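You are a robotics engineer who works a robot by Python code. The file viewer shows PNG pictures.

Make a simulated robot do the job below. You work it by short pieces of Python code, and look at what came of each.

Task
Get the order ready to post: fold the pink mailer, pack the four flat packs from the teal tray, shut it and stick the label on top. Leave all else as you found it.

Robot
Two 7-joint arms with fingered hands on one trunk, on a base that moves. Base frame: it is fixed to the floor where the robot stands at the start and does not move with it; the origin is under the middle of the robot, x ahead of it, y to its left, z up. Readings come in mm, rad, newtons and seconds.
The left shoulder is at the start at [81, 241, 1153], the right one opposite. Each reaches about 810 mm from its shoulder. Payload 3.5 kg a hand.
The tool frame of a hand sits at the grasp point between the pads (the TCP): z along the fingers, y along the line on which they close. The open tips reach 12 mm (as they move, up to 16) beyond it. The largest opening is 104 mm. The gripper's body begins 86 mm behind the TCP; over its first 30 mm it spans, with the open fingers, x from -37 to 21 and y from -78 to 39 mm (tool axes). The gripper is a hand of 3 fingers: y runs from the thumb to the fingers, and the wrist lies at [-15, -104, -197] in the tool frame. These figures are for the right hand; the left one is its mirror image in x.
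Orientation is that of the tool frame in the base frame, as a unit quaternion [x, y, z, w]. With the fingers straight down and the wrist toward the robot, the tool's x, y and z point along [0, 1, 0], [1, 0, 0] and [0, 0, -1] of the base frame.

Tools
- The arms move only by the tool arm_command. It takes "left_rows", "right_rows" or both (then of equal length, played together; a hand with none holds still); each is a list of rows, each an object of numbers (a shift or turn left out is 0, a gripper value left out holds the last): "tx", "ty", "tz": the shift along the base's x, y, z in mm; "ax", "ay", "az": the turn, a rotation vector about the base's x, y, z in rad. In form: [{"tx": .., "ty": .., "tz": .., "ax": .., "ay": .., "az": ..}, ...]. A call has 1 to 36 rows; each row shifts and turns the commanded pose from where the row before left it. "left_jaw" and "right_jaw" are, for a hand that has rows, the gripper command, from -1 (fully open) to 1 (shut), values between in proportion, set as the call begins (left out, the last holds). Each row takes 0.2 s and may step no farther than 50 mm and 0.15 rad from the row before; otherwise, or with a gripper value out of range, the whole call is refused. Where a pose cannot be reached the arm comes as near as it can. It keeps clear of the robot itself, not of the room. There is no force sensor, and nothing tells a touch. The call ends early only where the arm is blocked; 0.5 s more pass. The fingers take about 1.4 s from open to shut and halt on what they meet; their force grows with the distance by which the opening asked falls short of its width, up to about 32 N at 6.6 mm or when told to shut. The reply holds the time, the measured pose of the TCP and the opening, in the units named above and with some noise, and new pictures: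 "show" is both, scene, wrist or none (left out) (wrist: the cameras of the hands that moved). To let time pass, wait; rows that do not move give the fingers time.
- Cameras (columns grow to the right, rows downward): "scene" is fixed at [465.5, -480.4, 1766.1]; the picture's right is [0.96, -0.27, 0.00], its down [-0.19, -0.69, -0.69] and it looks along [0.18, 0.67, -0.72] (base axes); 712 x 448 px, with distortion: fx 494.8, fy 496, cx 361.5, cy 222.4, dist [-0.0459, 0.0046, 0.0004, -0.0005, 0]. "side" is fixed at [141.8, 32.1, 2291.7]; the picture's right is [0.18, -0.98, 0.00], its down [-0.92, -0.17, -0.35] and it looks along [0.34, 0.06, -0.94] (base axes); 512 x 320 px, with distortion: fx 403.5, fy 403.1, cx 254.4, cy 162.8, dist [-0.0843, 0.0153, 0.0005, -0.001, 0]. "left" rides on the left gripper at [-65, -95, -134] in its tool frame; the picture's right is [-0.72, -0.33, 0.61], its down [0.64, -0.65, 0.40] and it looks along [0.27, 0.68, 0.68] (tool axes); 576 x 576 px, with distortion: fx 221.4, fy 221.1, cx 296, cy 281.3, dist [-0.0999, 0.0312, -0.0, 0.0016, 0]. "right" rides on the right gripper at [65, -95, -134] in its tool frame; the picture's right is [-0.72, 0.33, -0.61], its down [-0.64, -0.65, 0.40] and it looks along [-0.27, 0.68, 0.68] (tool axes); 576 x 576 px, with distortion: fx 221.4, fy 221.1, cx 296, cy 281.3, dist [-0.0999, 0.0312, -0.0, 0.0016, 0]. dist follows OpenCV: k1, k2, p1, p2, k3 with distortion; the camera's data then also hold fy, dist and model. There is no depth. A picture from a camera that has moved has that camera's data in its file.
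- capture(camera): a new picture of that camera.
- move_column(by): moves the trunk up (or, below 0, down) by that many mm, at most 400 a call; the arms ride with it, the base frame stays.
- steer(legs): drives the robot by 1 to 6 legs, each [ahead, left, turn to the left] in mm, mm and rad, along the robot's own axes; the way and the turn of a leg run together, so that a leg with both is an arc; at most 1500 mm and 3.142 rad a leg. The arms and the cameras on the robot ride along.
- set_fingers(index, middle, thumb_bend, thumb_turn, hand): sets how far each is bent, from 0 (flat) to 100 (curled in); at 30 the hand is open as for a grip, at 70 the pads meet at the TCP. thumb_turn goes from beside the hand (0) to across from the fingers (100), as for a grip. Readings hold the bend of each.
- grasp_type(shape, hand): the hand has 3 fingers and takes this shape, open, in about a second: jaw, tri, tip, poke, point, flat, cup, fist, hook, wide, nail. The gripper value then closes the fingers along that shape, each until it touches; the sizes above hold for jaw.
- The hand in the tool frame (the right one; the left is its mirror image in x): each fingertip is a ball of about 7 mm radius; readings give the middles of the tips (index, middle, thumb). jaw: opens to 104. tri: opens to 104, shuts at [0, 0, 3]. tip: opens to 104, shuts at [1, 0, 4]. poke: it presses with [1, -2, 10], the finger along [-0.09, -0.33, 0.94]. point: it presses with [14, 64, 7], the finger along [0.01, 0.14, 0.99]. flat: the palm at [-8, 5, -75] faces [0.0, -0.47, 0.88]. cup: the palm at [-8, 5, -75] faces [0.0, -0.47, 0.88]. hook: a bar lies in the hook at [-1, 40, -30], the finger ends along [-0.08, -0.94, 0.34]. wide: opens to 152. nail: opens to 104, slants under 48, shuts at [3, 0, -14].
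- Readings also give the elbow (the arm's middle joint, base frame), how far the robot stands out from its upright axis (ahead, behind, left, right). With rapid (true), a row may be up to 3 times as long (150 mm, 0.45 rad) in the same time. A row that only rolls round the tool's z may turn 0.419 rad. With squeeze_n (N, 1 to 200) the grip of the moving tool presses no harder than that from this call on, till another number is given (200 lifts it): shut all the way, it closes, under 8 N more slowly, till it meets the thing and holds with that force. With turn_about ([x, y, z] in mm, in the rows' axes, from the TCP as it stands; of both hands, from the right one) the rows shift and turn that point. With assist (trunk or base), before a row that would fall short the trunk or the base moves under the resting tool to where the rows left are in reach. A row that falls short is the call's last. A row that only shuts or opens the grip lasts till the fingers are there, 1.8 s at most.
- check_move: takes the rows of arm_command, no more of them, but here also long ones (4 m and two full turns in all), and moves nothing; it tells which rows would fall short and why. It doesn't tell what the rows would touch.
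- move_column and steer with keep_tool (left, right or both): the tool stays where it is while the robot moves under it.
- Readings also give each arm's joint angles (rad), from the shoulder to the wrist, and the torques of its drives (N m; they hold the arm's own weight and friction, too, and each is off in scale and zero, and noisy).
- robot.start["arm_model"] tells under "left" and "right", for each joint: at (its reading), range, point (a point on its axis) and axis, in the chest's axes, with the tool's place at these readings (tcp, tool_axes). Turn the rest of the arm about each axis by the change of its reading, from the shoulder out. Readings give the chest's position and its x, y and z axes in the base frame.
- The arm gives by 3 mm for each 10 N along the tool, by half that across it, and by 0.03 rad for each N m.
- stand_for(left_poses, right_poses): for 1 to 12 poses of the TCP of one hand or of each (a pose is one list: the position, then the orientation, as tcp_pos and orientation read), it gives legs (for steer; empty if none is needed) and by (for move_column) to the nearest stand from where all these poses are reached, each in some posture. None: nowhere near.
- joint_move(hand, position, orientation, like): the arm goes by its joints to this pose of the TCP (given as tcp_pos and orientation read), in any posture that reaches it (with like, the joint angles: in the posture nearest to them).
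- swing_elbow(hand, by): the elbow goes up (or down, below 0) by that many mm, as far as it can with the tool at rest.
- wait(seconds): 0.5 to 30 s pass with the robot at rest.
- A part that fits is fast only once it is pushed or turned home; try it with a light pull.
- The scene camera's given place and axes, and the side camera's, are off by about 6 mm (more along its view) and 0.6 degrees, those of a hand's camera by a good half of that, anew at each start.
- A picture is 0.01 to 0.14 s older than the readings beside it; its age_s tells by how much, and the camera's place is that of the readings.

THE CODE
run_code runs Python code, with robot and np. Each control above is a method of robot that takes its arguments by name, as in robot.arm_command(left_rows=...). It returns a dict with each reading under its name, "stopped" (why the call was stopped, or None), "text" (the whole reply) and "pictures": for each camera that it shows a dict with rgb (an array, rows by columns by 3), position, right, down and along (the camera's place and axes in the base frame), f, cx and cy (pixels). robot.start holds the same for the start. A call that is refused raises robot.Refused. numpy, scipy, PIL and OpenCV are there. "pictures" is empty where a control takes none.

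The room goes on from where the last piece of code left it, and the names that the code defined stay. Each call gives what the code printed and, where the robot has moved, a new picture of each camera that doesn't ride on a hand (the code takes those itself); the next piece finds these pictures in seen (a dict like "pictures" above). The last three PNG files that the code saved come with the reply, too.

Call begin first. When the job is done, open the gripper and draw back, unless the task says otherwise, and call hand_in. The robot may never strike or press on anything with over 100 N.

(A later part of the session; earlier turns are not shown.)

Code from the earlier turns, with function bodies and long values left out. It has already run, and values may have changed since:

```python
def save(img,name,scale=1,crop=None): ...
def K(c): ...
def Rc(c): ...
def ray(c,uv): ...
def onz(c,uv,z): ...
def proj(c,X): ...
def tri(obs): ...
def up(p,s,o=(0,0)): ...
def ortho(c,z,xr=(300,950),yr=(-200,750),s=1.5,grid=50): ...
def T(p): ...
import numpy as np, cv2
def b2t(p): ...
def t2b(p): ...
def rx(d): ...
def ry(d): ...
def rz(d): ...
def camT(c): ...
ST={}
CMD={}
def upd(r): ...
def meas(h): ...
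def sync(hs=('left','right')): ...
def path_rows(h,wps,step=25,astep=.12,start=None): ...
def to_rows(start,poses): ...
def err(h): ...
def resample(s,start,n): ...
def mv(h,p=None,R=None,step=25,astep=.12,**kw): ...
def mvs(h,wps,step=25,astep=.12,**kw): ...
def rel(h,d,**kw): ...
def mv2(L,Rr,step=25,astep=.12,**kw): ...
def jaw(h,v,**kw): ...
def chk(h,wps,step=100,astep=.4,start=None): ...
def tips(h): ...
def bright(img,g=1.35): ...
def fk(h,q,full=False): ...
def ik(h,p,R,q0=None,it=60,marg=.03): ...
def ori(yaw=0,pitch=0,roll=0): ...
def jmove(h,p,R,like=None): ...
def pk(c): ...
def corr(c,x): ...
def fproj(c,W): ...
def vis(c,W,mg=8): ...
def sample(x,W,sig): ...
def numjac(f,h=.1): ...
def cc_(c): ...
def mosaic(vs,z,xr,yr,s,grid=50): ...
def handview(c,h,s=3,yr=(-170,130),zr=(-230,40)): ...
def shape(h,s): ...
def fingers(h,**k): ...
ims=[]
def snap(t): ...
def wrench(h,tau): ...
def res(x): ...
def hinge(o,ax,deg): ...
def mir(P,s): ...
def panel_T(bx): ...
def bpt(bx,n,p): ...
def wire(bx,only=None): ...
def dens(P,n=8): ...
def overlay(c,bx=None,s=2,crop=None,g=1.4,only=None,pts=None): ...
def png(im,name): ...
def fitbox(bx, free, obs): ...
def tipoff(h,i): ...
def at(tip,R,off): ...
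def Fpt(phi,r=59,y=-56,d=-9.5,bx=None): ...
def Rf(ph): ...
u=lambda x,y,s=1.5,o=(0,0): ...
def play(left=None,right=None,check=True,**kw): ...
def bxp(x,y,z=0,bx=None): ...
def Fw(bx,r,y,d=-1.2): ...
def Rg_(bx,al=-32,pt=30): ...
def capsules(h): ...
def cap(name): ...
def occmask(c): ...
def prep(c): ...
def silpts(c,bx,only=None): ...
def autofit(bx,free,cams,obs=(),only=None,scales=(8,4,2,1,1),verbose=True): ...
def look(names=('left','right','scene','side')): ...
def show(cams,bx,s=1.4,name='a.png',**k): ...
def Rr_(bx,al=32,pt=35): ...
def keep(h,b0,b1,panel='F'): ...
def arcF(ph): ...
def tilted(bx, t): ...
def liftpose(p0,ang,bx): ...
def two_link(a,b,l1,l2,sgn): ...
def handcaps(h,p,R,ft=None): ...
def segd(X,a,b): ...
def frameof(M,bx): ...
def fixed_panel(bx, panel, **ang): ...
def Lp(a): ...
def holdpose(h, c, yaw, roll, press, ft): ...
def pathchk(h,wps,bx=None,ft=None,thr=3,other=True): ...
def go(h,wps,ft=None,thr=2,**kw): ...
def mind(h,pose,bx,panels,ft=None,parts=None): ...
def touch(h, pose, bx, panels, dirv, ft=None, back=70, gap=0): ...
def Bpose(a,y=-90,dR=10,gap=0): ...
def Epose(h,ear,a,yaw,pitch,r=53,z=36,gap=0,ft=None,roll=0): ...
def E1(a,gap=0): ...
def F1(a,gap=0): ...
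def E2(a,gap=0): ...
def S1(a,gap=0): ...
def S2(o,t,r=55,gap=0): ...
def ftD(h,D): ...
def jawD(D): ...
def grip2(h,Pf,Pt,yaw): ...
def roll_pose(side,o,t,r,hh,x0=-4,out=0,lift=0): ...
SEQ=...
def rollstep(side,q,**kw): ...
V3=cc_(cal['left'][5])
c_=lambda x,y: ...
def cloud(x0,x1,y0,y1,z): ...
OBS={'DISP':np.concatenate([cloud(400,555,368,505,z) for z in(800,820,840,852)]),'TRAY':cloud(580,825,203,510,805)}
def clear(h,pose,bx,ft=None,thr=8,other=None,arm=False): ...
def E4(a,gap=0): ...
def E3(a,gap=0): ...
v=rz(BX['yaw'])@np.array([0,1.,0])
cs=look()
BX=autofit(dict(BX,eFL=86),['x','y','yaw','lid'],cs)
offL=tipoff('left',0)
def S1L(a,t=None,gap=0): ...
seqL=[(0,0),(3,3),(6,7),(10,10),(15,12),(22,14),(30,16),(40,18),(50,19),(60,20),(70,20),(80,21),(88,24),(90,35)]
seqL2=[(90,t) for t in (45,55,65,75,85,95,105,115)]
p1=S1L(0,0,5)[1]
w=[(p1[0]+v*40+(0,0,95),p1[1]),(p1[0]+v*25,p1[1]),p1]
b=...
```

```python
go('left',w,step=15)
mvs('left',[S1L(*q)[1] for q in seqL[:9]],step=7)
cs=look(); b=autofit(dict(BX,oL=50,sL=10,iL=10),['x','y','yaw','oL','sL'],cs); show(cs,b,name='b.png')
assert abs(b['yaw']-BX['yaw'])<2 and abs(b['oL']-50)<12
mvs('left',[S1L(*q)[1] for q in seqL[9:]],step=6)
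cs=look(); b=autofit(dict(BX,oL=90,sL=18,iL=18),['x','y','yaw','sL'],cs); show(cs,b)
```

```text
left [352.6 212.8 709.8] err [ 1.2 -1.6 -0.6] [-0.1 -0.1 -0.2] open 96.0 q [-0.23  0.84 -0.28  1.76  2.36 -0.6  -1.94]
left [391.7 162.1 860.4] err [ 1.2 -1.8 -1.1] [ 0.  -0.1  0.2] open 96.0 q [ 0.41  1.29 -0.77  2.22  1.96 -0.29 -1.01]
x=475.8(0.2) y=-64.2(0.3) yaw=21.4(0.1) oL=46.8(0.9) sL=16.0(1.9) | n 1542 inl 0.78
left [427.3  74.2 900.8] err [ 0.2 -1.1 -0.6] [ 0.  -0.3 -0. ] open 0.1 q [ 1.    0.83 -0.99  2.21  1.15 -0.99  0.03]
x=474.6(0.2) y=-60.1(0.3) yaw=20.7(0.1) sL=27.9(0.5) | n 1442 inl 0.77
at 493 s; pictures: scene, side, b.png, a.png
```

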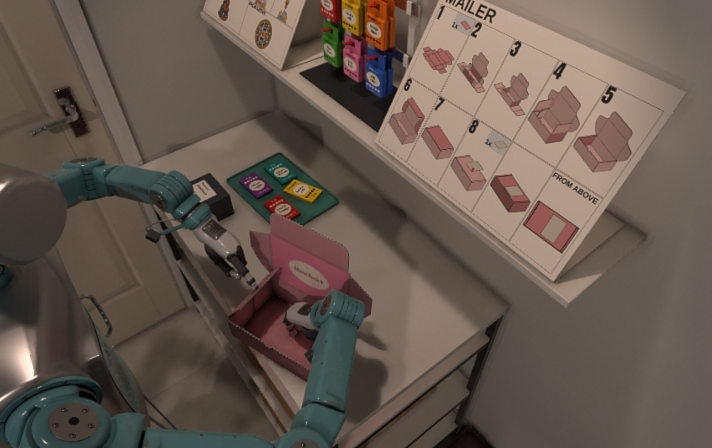

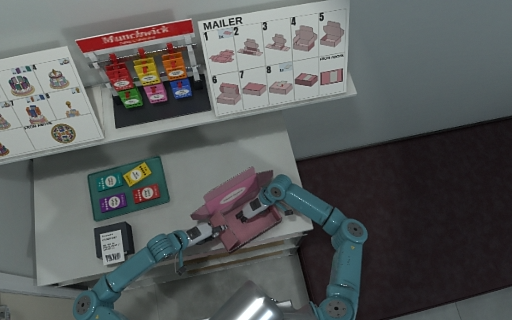

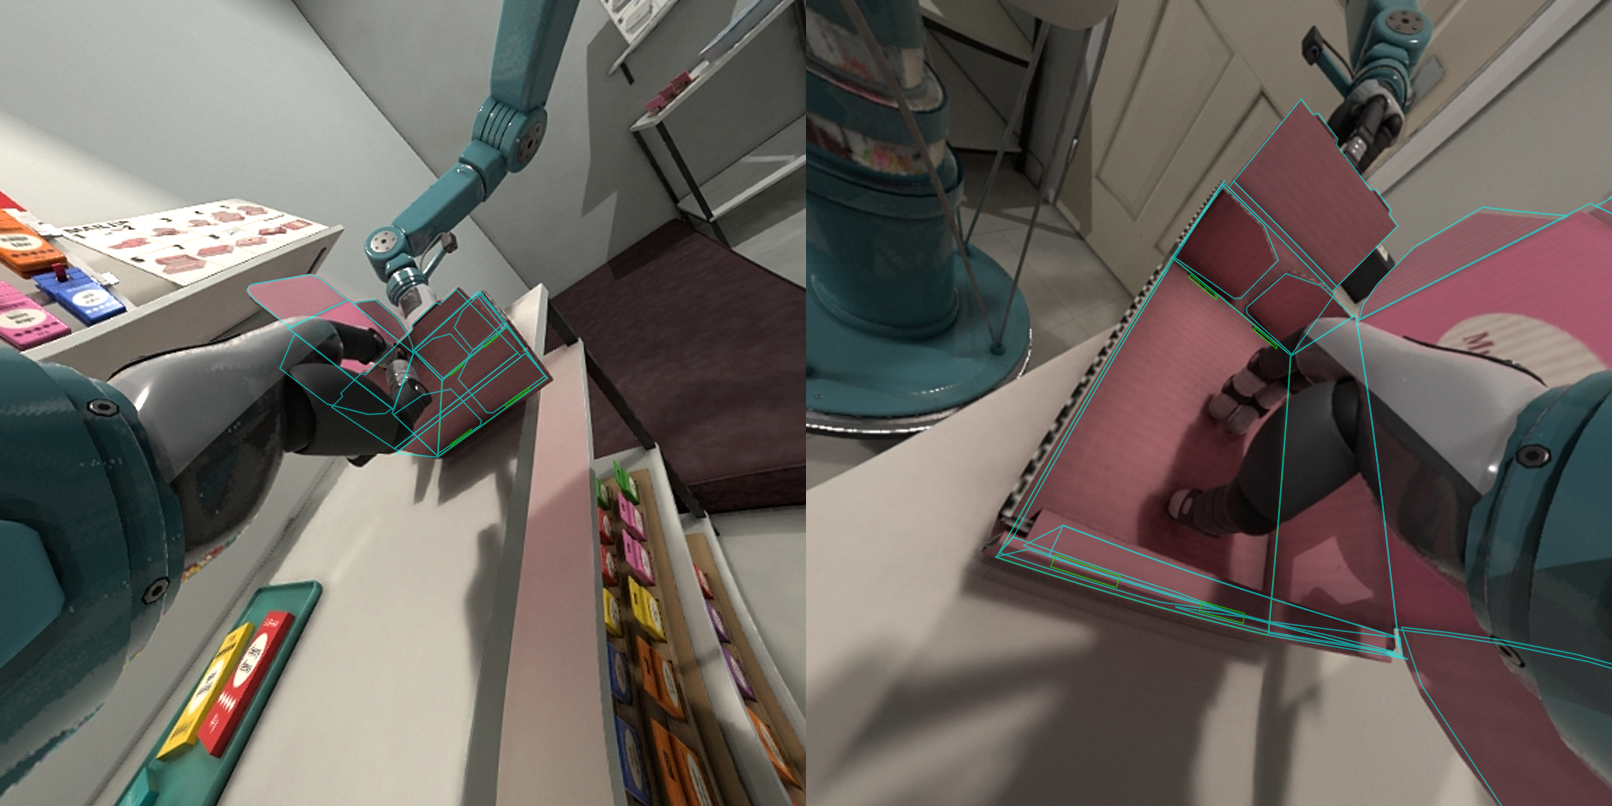

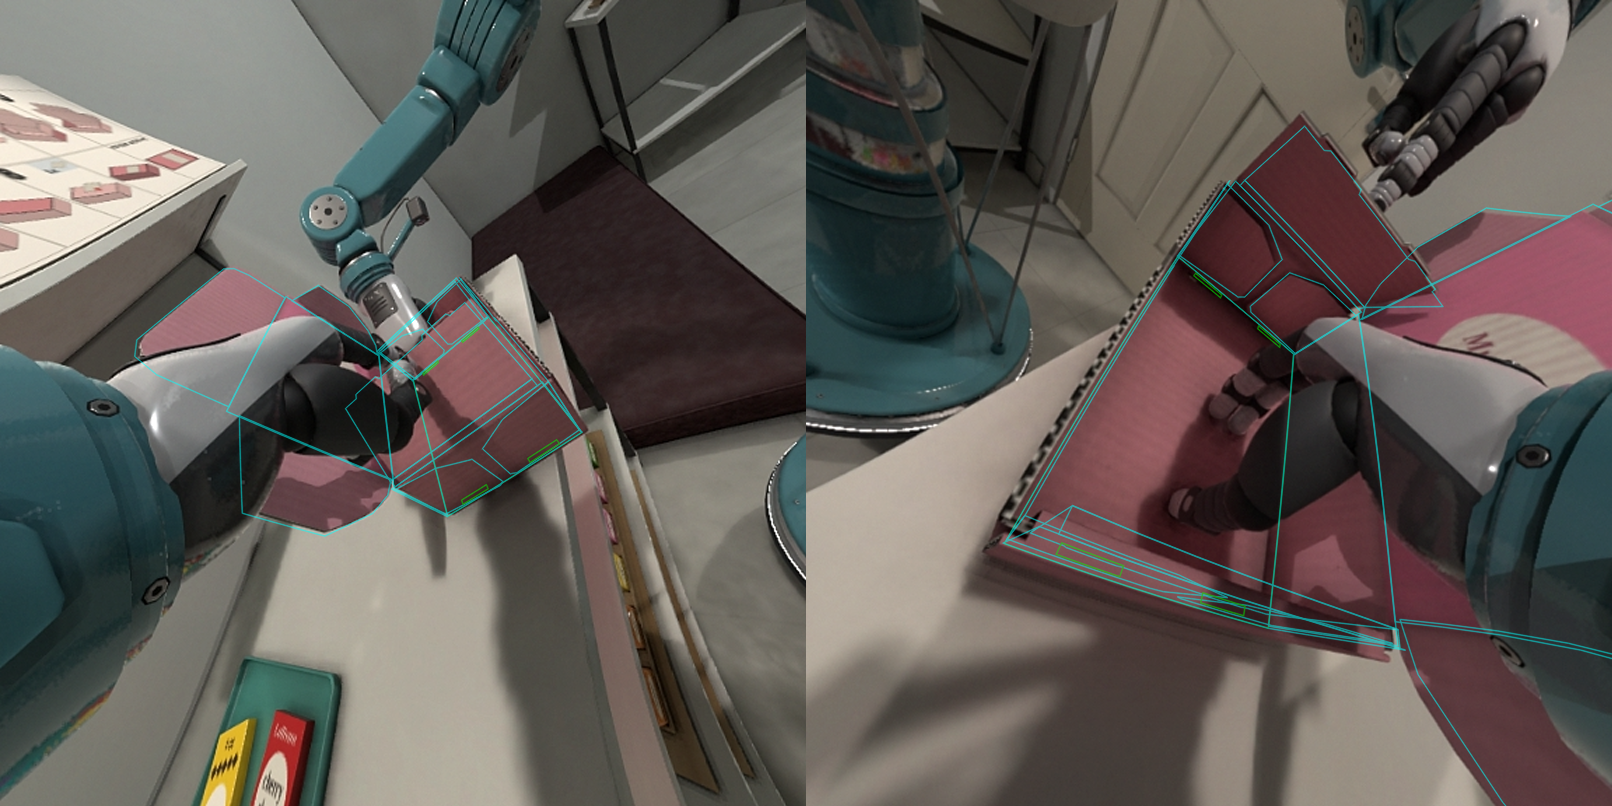

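```python
BX.update(x=475,y=-64,yaw=21.4)
mvs('left',[S1L(*q)[1] for q in seqL2],step=6)
upd(robot.wait(seconds=3))
mvs('left',[S1L(90,t)[1] for t in (100,85,70)],step=8)
ux=rz(BX['yaw'])@np.array([1.,0,0])
mvs('left',[(CMD['left'][0]-ux*8+v*25+(0,0,45),None),(CMD['left'][0]-ux*15+v*70+(0,0,70),None)],step=10)
shape('left','jaw')
cs=look(); b=autofit(dict(BX,oL=68,sL=38,iL=38),['x','y','yaw','oL','sL'],cs); show(cs,b)
```

```text
left [439.6  44.3 843.6] err [ 0.2 -1.  -0.5] [ 0.  -0.2 -0.1] open 96.0 q [ 1.06  0.61 -1.13  2.01  1.02 -1.15  0.07]
left [437.7  50.4 885.1] err [ 0.5 -0.8 -1. ] [-0.3  0.1 -0.1] open 96.0 q [ 1.11  0.66 -1.08  2.09  1.1  -1.16  0.1 ]
left [398.3 110.6 955.8] err [ 0.5 -0.4 -0.3] [-0.1  0.1 -0.1] open 96.0 q [ 1.18  0.89 -0.93  2.31  1.34 -1.25  0.13]
x=475.0(0.2) y=-62.4(0.3) yaw=20.9(0.1) oL=64.2(0.9) sL=40.7(0.7) | n 1420 inl 0.80
at 507 s; pictures: scene, side, a.png
```

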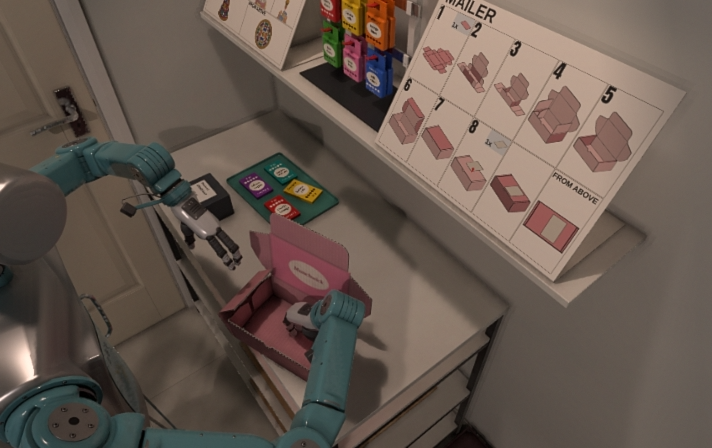

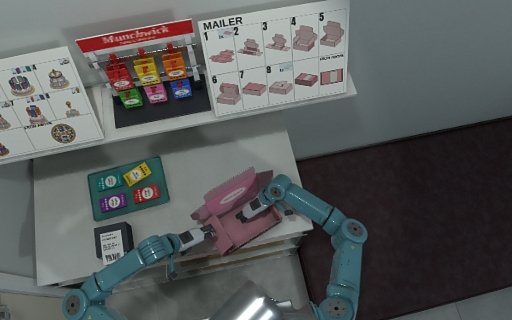

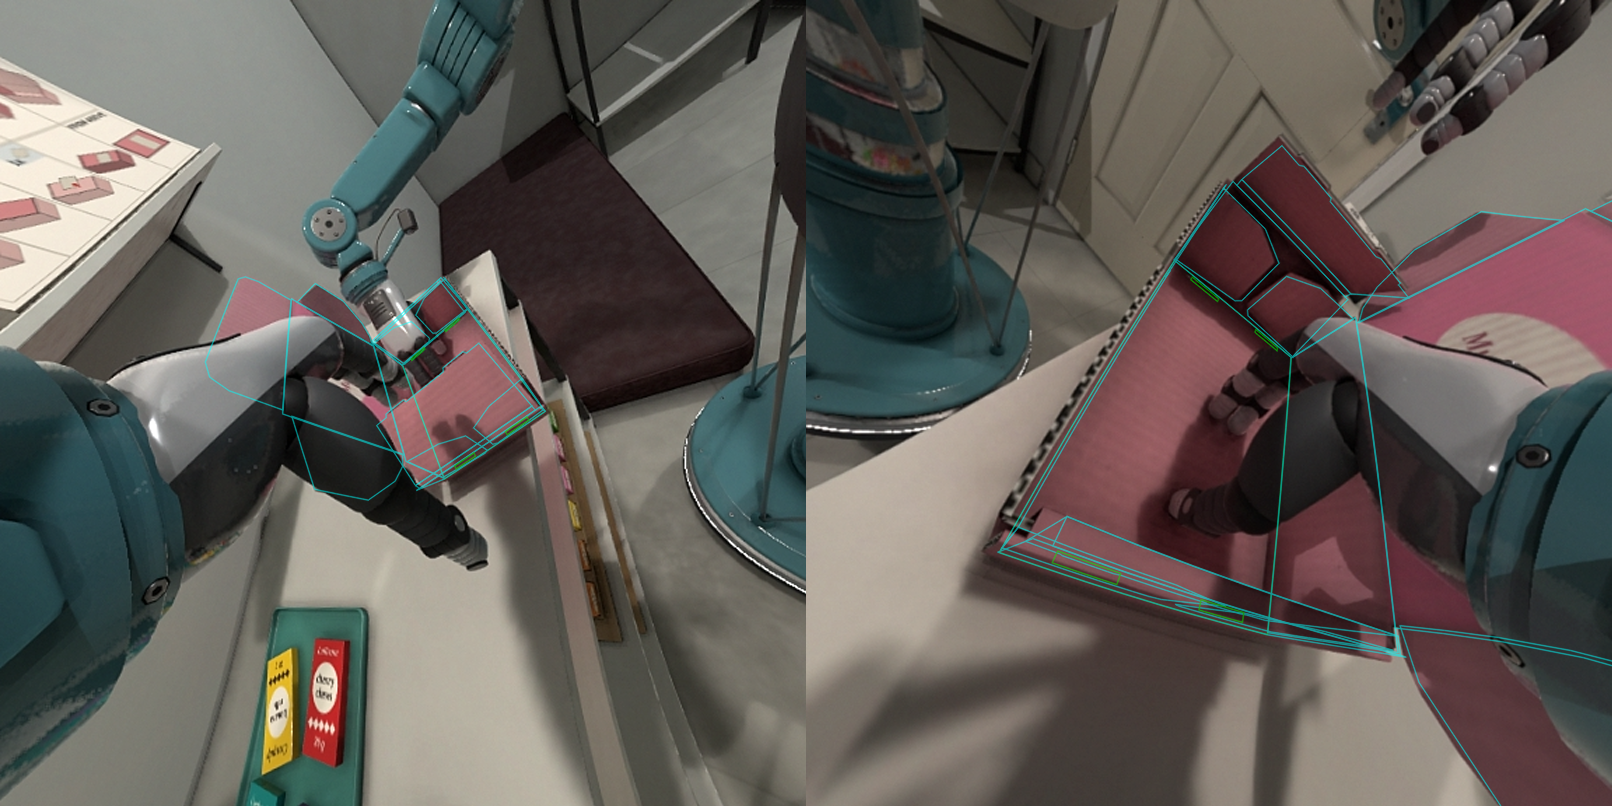

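```python
BX.update(x=475,y=-63,yaw=21.1,oL=64,sL=38,iL=38)
SEQL=[(78,88,48,55,38,0),(86,96,50,50,16,0),(88,100,50,49,7,0),(90,106,50,48,2,0),(90,120,50,46,2,0),(90,135,48,43,2,0),(90,150,46,38,2,0),(90,165,45,35,2,0),(90,176,44,34,1,0)]
b,po,D,p=roll_pose('L',64,76,46,62,out=45,lift=13)
go('left',[(po[0]+v*15+(0,0,30),po[1]),po],step=15,jaw=jawD(D))
for q in SEQL[:7]: rollstep('L',q)
cs=look(); b=dict(BX,oL=90,sL=75,iL=75); show(cs,b)
```

```text
left [417.1  80.5 860.1] err [ 2.1 -0.7 -0.6] [ 0.  -0.   0.2] open 94.9 q [ 0.22  0.76 -0.52  1.95  2.23 -0.58 -1.57]
(78, 88) D 104 got 105.4 err [ 0.5 -0.6  0.4] [-0.2  0.  -0. ] tips [[76.3, 98.5], [77.1, 97.3], [167.5, 44.2]]
(86, 96) D 86 got 83.6 err [ 0.9 -1.   0. ] [-0.3 -0.2 -0. ] tips [[60.2, 83.9], [60.5, 83.2], [136.0, 48.1]]
(88, 100) D 76 got 76.0 err [ 2.1  0.  -1.4] [ 0.   0.  -0.1] tips [[57.5, 76.3], [56.9, 76.0], [127.4, 46.9]]
(90, 106) D 70 got 74.0 err [ 1.7 -1.1 -1.3] [-0.1 -0.1  0. ] tips [[50.3, 70.3], [54.1, 69.5], [122.3, 46.2]]
(90, 120) D 65 got 69.0 err [ 2.1 -0.4 -0.8] [-0.3 -0.1  0.1] tips [[56.9, 57.6], [56.6, 57.1], [124.6, 44.6]]
(90, 135) D 57 got 54.0 err [ 1.  -0.8 -0.4] [-0.2 -0.  -0.1] tips [[64.9, 46.6], [63.6, 47.3], [118.2, 44.5]]
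(90, 150) D 47 got 44.3 err [ 0.5 -1.6 -1.3] [-0.1 -0.1 -0.1] tips [[73.6, 38.0], [73.2, 37.7], [117.7, 37.7]]
at 520 s; pictures: scene, side, a.png
```

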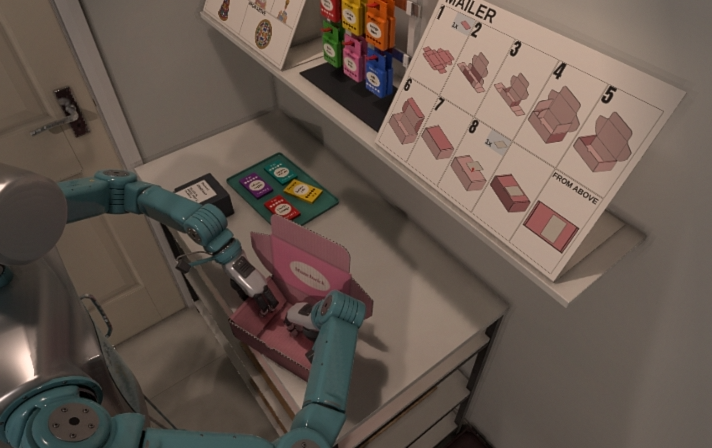

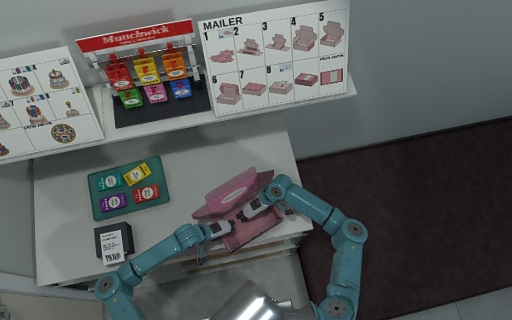

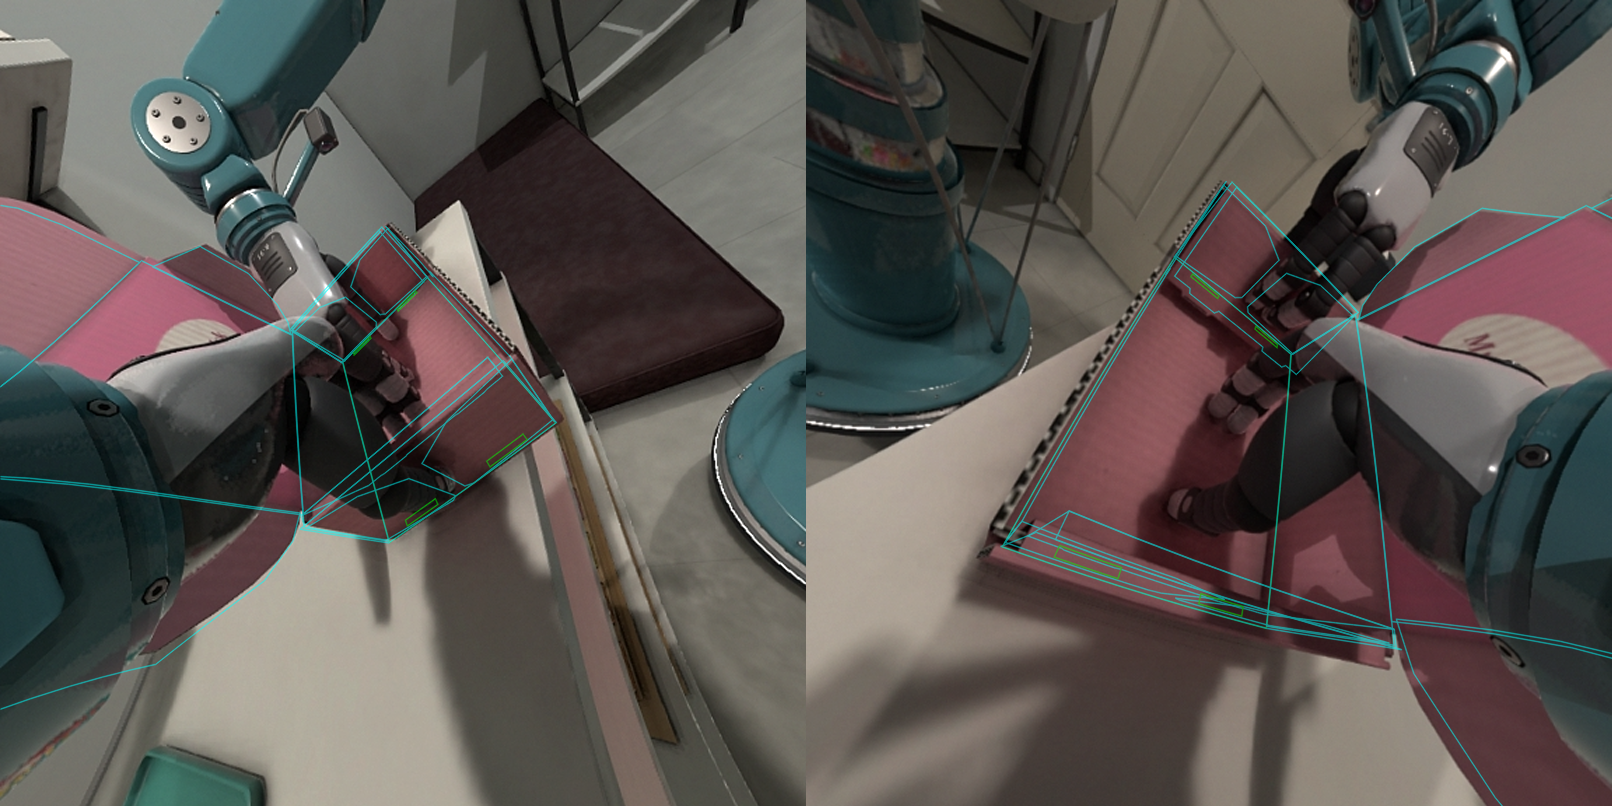

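```python
BX['x']+=0; BX['y']-=3
for q in SEQL[7:]: rollstep('L',q)
jaw('left',1); upd(robot.wait(seconds=1.5)); print(ST['left_fingertips'],ST['left_opening'],(tips('left')-bxp(0,0))@rz(BX['yaw']),err('left'))
rel('left',(0,0,2),verbose=False)
jaw('left',.2); upd(robot.wait(seconds=1))
rel('left',(0,0,75),step=12)
BX.update(oL=90,sL=90,iL=90,eFL=90,eBL=90)
cs=look(); b=autofit(BX,['x','y','yaw','lid'],cs); show(cs,None)
png(overlay(cs[1],None,4,(230,110,430,310),g=1.9),'b.png')
```

```text
(90, 165) D 37 got 35.0 err [0.8 1.5 0.9] [ 0.3 -0.1  0.1] tips [[86.9, 34.3], [85.5, 34.4], [121.1, 36.4]]
(90, 176) D 28 got 32.9 err [ 2.7 -1.9  1.6] [-0.3 -0.4  0. ] tips [[89.0, 31.6], [87.4, 31.9], [120.5, 37.8]]
left [435.4  30.  820.6] err [ 2.5 -2.   1.7] [-0.5 -0.3  0. ] open 19.5 q [ 1.15  0.51 -1.26  1.9   1.04 -1.21  0.07]
[[-12.5, 6.4, 2.0], [11.9, 8.4, 1.0], [-1.5, -11.0, 0.5]] 10.3 [[-13.2 101.2  32.2]
 [ 11.2  99.3  33.1]
 [ -2.4 118.3  36.3]] (array([ 2.7,  2. , -0. ]), array([ 0.1, -0.4,  0.5]))
left [434.2  31.3 820.1] err [ 1.2 -0.6 -0.8] [-0.3 -0.1  0.1] open 40.5 q [ 1.15  0.51 -1.26  1.9   1.04 -1.22  0.07]
left [433.9  29.7 895.7] err [ 1.  -2.2 -0.2] [-0.3 -0.1  0.1] open 40.5 q [ 1.27  0.5  -1.18  1.98  1.17 -1.36  0.14]
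x=475.3(0.2) y=-66.1(0.3) yaw=20.6(0.1) lid=-6.3(0.2) | n 1189 inl 0.70
at 530 s; pictures: scene, side, a.png, b.png
```

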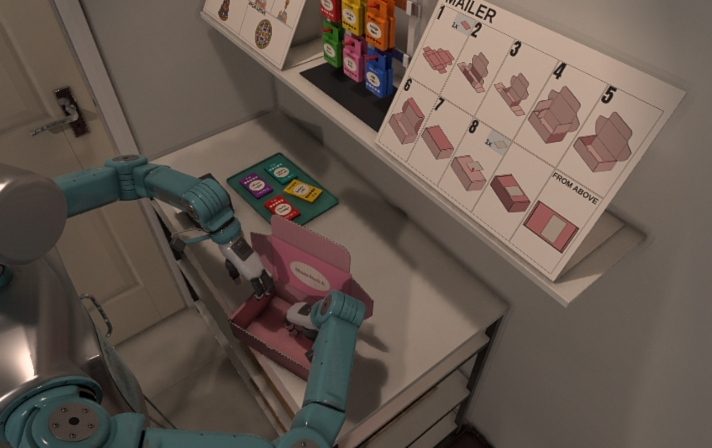

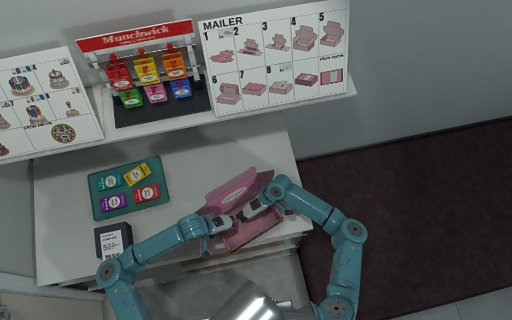

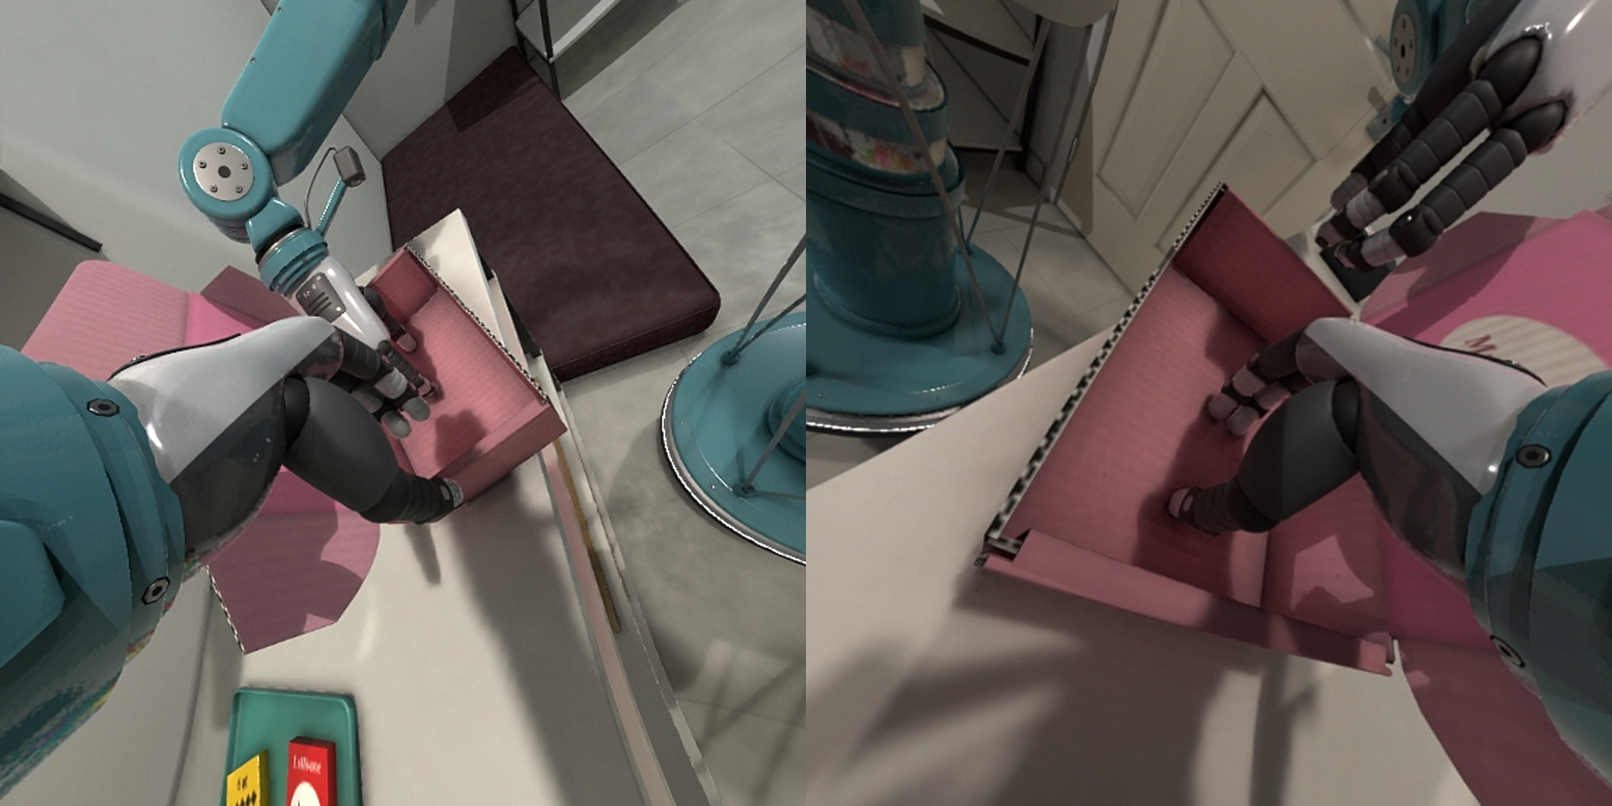

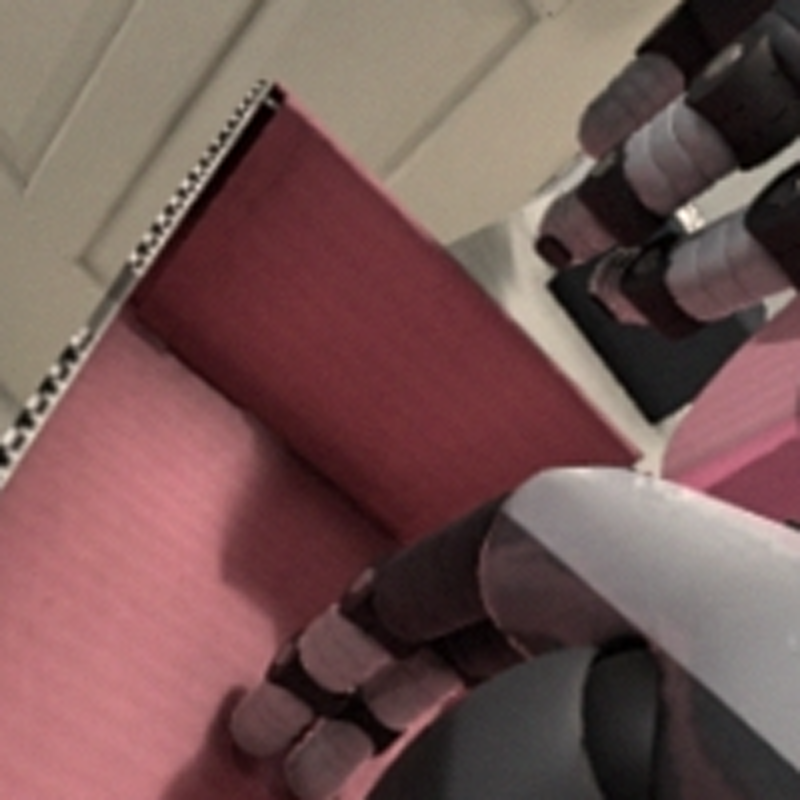

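```python
BX=dict(b,F=88)
rel('right',(0,0,15),step=6)
go('right',[(CMD['right'][0]+(0,0,85),None),(bxp(-8,-108,100),ori(BX['yaw']+88))],step=18,thr=0)
go('left',[(bxp(-8,108,100),ori(BX['yaw']-88))],thr=0)
cs=look(); BX=autofit(BX,['x','y','yaw','lid'],cs)
mv2([(bxp(-8,108.5,55),ori(BX['yaw']-90))],[(bxp(-8,-108.5,55),ori(BX['yaw']+90))],step=12)
play(left=[CMD['left']],right=[CMD['right']],left_jaw=1,right_jaw=1,squeeze_n=8)
tgt=dict(BX,x=512,y=-10,yaw=0)
mv2([keep('left',BX,tgt,'base')],[keep('right',BX,tgt,'base')],step=7,astep=.04)
play(left=[CMD['left']],right=[CMD['right']],left_jaw=.2,right_jaw=.2,squeeze_n=200)
mv2([(CMD['left'][0]+(0,0,50),None),(CMD['left'][0]+(-25,60,90),ori(-65))],[(CMD['right'][0]+(0,0,50),None),(CMD['right'][0]+(-25,-60,90),ori(65))],step=15)
cs=look(); BX=autofit(tgt,['x','y','yaw','B','lid','dR','dL'],cs); show(cs,BX)
```

```text
right [488.6 -95.5 802.7] err [ 0.   0.5 -0.2] [-0.3  0.  -0.2] open 51.8 q [ 1.13  0.56 -1.12  1.48  1.61 -1.24 -1.06]
right [ 503.9 -170.7  883.5] err [-1.9 -0.7 -0.2] [-0.1 -0.3  0. ] open 51.9 q [ 1.26  0.67 -1.03  1.44  1.77 -1.51 -1.23]
left [432.1  31.2 882.3] err [ 2.3 -1.  -1.4] [ 0.  -0.1 -0.3] open 40.5 q [ 1.17  0.59 -1.15  2.06  1.09 -1.2   0.13]
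x=474.4(0.3) y=-65.7(0.4) yaw=20.8(0.1) lid=-7.0(0.2) | n 1389 inl 0.75
left [429.6  32.2 838.9] err [ 1.3 -0.7  0.2] [-0.  -0.   0.1] open 40.5 q [ 1.1   0.6  -1.21  2.    1.04 -1.1   0.06]
right [ 504.  -169.3  840. ] err [-1.5  0.7  1.3] [-0.1 -0.3  0. ] open 51.9 q [ 1.2   0.64 -1.05  1.37  1.74 -1.48 -1.34]
left [429.8  31.7 839.4] err [ 1.4 -1.2  0.7] [-0.  -0.   0.1] open 0.0 q [ 1.1   0.6  -1.21  2.    1.04 -1.1   0.06]
right [ 503.8 -169.2  840.2] err [-1.6  0.8  1.5] [-0.  -0.2  0. ] open 1.1 q [ 1.2   0.64 -1.05  1.37  1.74 -1.48 -1.33]
left [504.4  96.1 838.6] err [ 0.4 -2.4 -0.1] [-0.3 -0.3 -0.1] open 0.0 q [ 1.2   0.6  -1.13  1.56  1.58 -1.19 -0.81]
right [ 503.3 -116.5  840.4] err [-0.7  2.   1.7] [-0.2 -0.2  0. ] open 1.4 q [ 1.17  0.65 -1.09  1.58  1.58 -1.22 -0.83]
left [504.1  96.7 838.3] err [ 0.1 -1.8 -0.4] [-0.2 -0.3 -0.1] open 42.5 q [ 1.2   0.6  -1.13  1.56  1.57 -1.19 -0.81]
right [ 503.2 -118.9  839.2] err [-0.8 -0.4  0.5] [-0.3 -0.2  0.1] open 42.2 q [ 1.17  0.65 -1.09  1.58  1.58 -1.22 -0.84]
left [479.3 157.6 927.9] err [ 0.3 -0.9 -0.8] [ 0.1  0.  -0.1] open 43.0 q [ 1.26  0.91 -1.04  1.97  1.47 -1.17 -0.2 ]
right [ 477.9 -179.2  929.1] err [-1.1 -0.7  0.4] [-0.2 -0.2 -0.1] open 42.2 q [ 1.21  0.97 -0.99  1.98  1.5  -1.18 -0.25]
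x=510.5(0.3) y=-10.2(0.4) yaw=-0.3(0.2) B=92.0(0.7) lid=-7.8(1.0) dR=8.6(1.5) dL=-4.3(1.3) | n 1824 inl 0.88
at 546 s; pictures: scene, side, a.png
```

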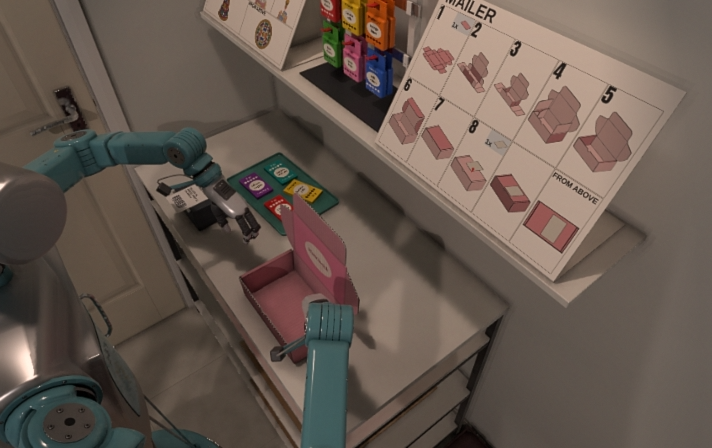

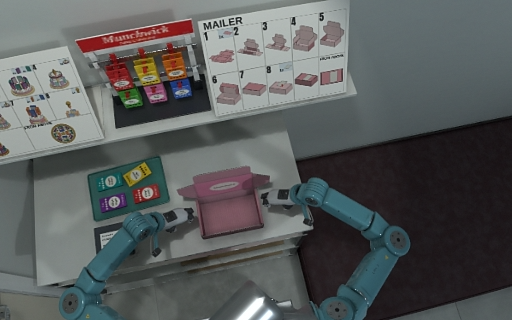

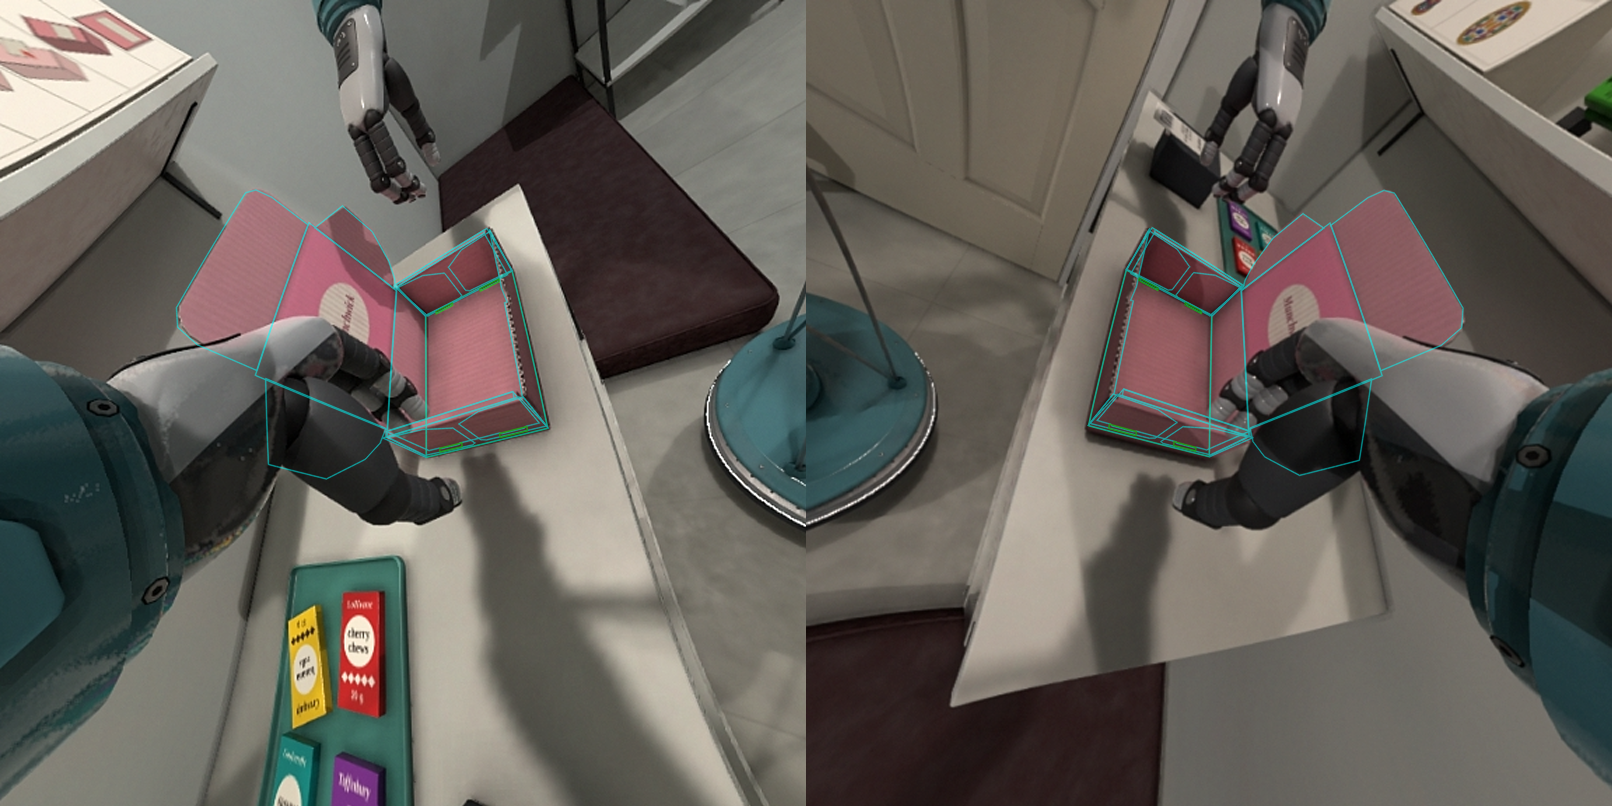

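```python
go('left',[((540,300,940),ori(-40)),((640,520,930),ori(-5,-12))],jaw=-1); upd(robot.wait(seconds=.5)); T1=cap('left')
go('left',[((700,440,900),ori(5,-15))]); upd(robot.wait(seconds=.5)); T2=cap('left')
go('left',[((690,250,930),ori(-35,-5))]); upd(robot.wait(seconds=.5)); T3=cap('left')
ims=[ortho(c,799,(560,840),(190,530),2,grid=20) for c in (T1,T2,T3,V3)]
png(np.vstack([np.hstack(ims[:2]),np.hstack(ims[2:])]),'a.png')
```

```text
left [638.8 517.1 927.9] err [-1.2 -2.9 -2.1] [-0.1 -0.1 -0.1] open 95.4 q [ 1.62  0.68 -1.    0.36  1.28 -1.26 -0.48]
Traceback (most recent call last):
  File "code89", line 3, in <module>
    go('left',[((700,440,900),ori(5,-15))]); upd(robot.wait(seconds=.5)); T2=cap('left')
    ~~^^^^^^^^^^^^^^^^^^^^^^^^^^^^^^^^^^^^^
  File "code50", line 11, in go
    return mvs(h,wps,**kw)
  File "code25", line 13, in play
    if 'short' in t: raise RuntimeError('PRECHECK (n=%d): '%len(idx)+' | '.join(l for l in t.split('\n') if 'short' in l))
                     ^^^^^^^^^^^^^^^^^^^^^^^^^^^^^^^^^^^^^^^^^^^^^^^^^^^^^^^^^^^^^^^^^^^^^^^^^^^^^^^^^^^^^^^^^^^^^^^^^^^^^
RuntimeError: PRECHECK (n=5): left hand would fall short: row 2, 3, 4, 5 (row 2: the arm is stretched; short by 18.0 mm and 0.035 rad; the last pose is in reach with the trunk moved by -100.0 mm; with assist the robot looks for a place from which the rows are in reach)
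at 552 s; pictures: scene, side
```

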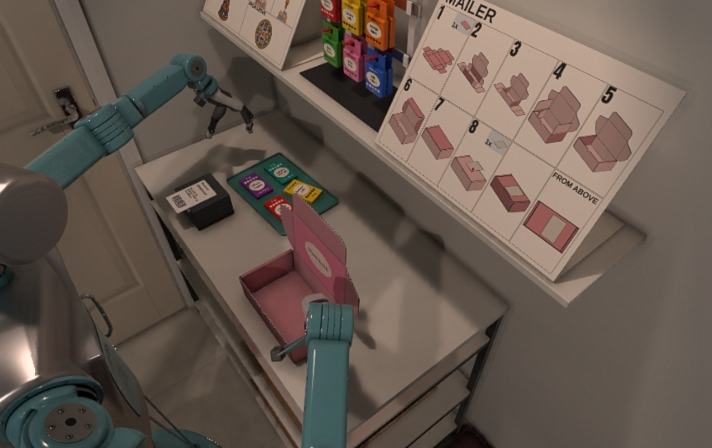

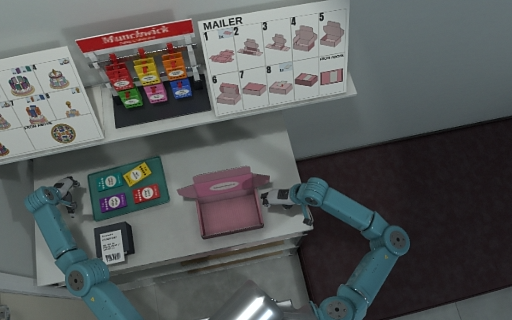

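```python
go('left',[((640,440,890),ori(-5,-5))]); upd(robot.wait(seconds=.5)); T2=cap('left')
ims=[ortho(c,799,(560,840),(190,530),2,grid=20) for c in (T1,T2,cs[0],V3)]
png(np.vstack([np.hstack(ims[:2]),np.hstack(ims[2:])]),'a.png')
png(overlay(T1,None,2.5,(260,150,520,480)),'b.png')
```

```text
left [638.9 438.7 890.1] err [-1.1 -1.3  0.1] [-0.1  0.   0.2] open 95.4 q [ 1.34  0.91 -1.03  1.1   1.25 -1.09  0.03]
at 556 s; pictures: scene, side, a.png, b.png
```

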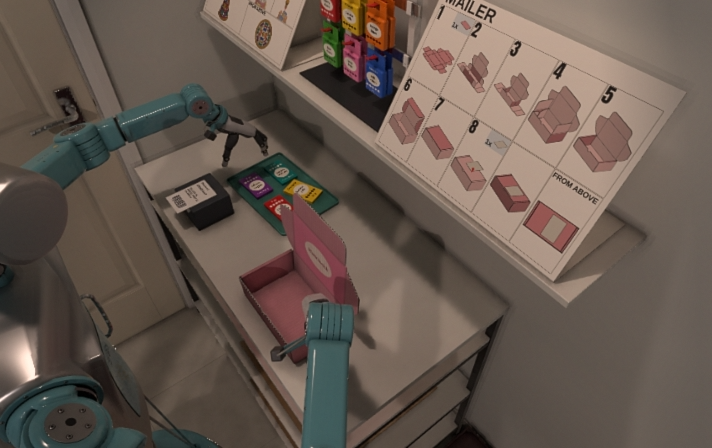

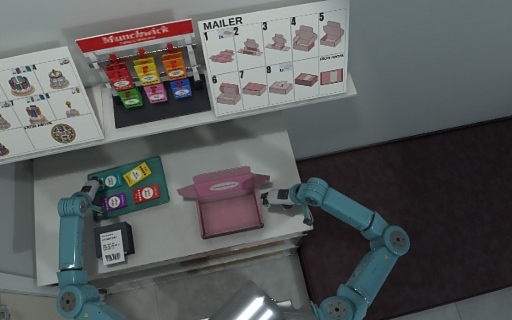

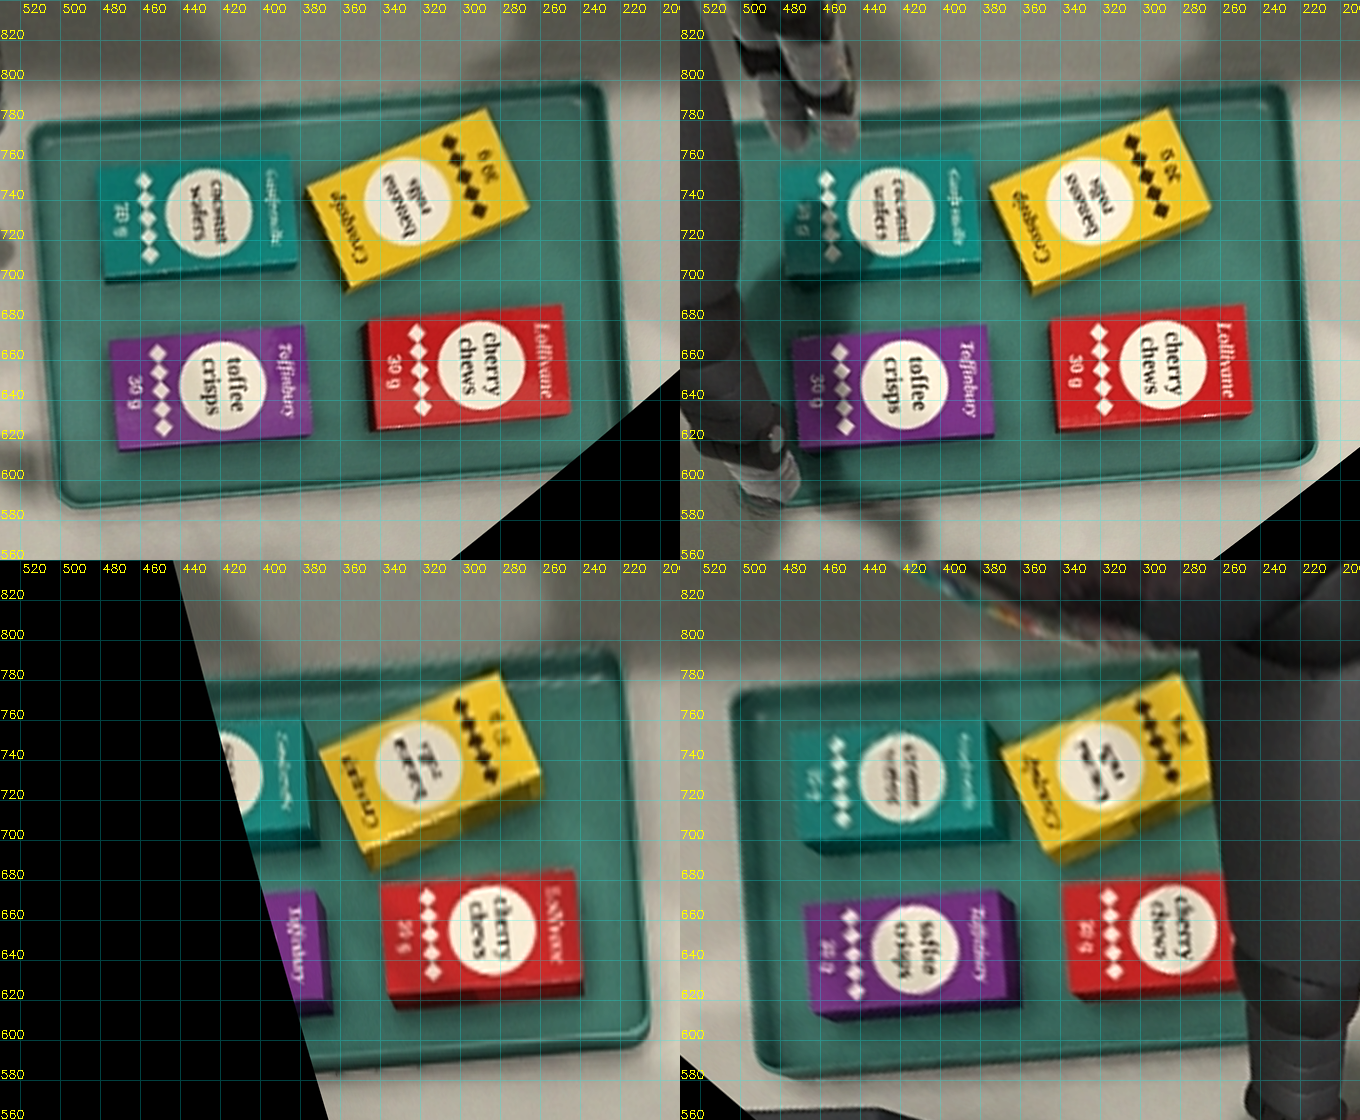

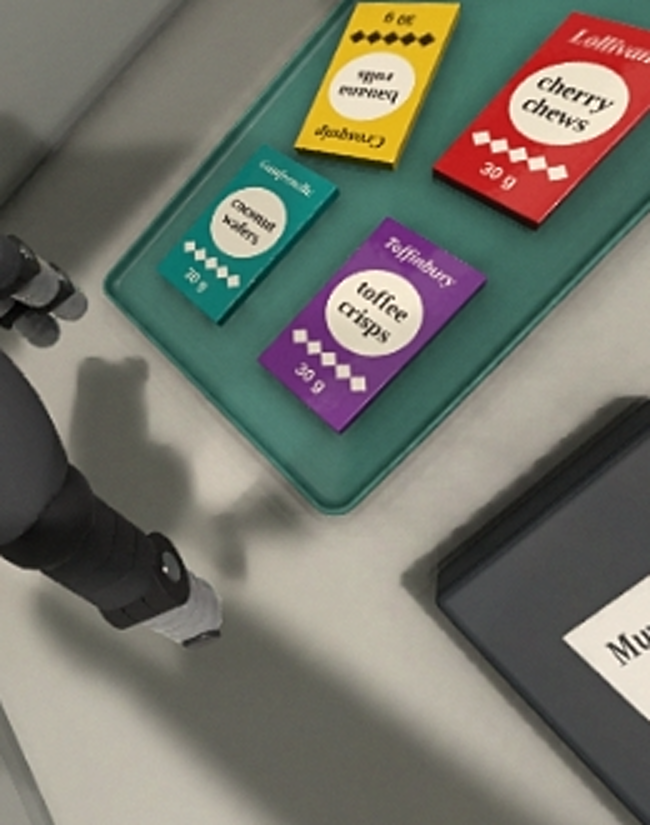

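```python
def o2px(c,px,py,z=799,x1=840,y1=530,s=2): return fproj(c,np.array([[x1-py/s,y1-px/s,z]]))[0]
vs=[T1,T2,cs[0],V3]; offs=[(0,0),(680,0),(0,560),(680,560)]
pts={'red logo':[(481,365),(1164,365),(492,930),(1173,929)],'yellow logo':[(407,201),(1090,201),(419,766),(1101,766)],'purple logo':[(222,385),(905,385),None,(914,949)],'teal logo':[(209,212),(892,212),None,(902,777)],
'purple bottom fr':[(311,436),(993,437),(333,1015),(1021,1006)],'red bottom fl':[(370,431),(1056,432),(393,1008),(1075,998)]}
for k,L in pts.items():
    print(k,*tri([(c,o2px(c,p[0]-o[0],p[1]-o[1])) for c,p,o in zip(vs,L,offs) if p]))
```

```text
red logo [659.4 286.1 794.1] [array([ 0.1, -0.5]), array([0.3, 0.1]), array([0.3, 0.8]), array([-0.1, -0.5])]
yellow logo [743.4 323.5 793.5] [array([-0.1, -0.4]), array([0.4, 0.1]), array([0.3, 0.8]), array([-0.2, -0.4])]
purple logo [649.  418.3 794.3] [array([-0. , -0.1]), array([0.2, 0.4]), array([-0.1, -0.2])]
teal logo [737.1 424.9 794.1] [array([-0.1, -0.1]), array([0.3, 0.4]), array([-0.2, -0.1])]
purple bottom fr [624.8 371.7 785.6] [array([-0.9,  0.6]), array([ 1.6, -0.4]), array([-0.3,  0.8]), array([-0.1, -0.3])]
red bottom fl [627.1 340.1 787.6] [array([ 0. , -0.3]), array([0.4, 0.3]), array([-0.6,  1.5]), array([ 0.6, -0.8])]
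at 556 s; pictures: none, as the robot has not moved
```

```python
del OBS['TRAY']
PK={'red':(657.9,292.2,4.9),'purple':(647.8,423.8,4.7),'teal':(735.4,430.4,4.5),'yellow':(745.2,318,24)}
def packdraw(c,name,s=2.5,crop=(180,180,440,440)):
    x,y,a=PK[name]; Pn=np.array([(27.5,49,0),(27.5,-49,0),(-27.5,-49,0),(-27.5,49,0)])@rz(a).T+(x,y,794)
    return overlay(c,None,s,crop,g=1.6,pts=dens(Pn,6))
def over_pack(name,D=86,dx=0):
    x,y,a=PK[name]; R=ori(a); c=np.array([x,y,0.])+rz(a)@np.array([dx,-1.5,0])
    go('left',[(c+(0,0,870),R)],jaw=jawD(D)); go('left',[(c+(0,0,812),R)],step=15,thr=-5)
    upd(robot.wait(seconds=.5)); e=err('left')[0]; rel('left',(-e[0],-e[1],0),verbose=False)
    return c
c=over_pack('red'); print(tips('left'),ST['left_fingertips'])
png(packdraw(cap('left'),'red',3),'a.png')
```

```text
left [658.7 288.9 869.6] err [ 0.7 -1.8 -0.4] [-0.  -0.2  0. ] open 75.0 q [ 1.3   0.73 -1.13  1.4   0.81 -1.14  0.74]
left [658.6 288.3 811. ] err [ 0.5 -2.4 -1. ] [-0.1 -0.1  0. ] open 75.0 q [ 1.2   0.69 -1.15  1.32  0.74 -1.02  0.76]
[[701.  290.  806.8]
 [699.4 307.7 806. ]
 [614.3 288.5 807. ]] [[-5.8, 42.9, 4.2], [12.0, 42.9, 5.0], [0.1, -43.6, 3.8]]
at 563 s; pictures: scene, side, a.png
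```

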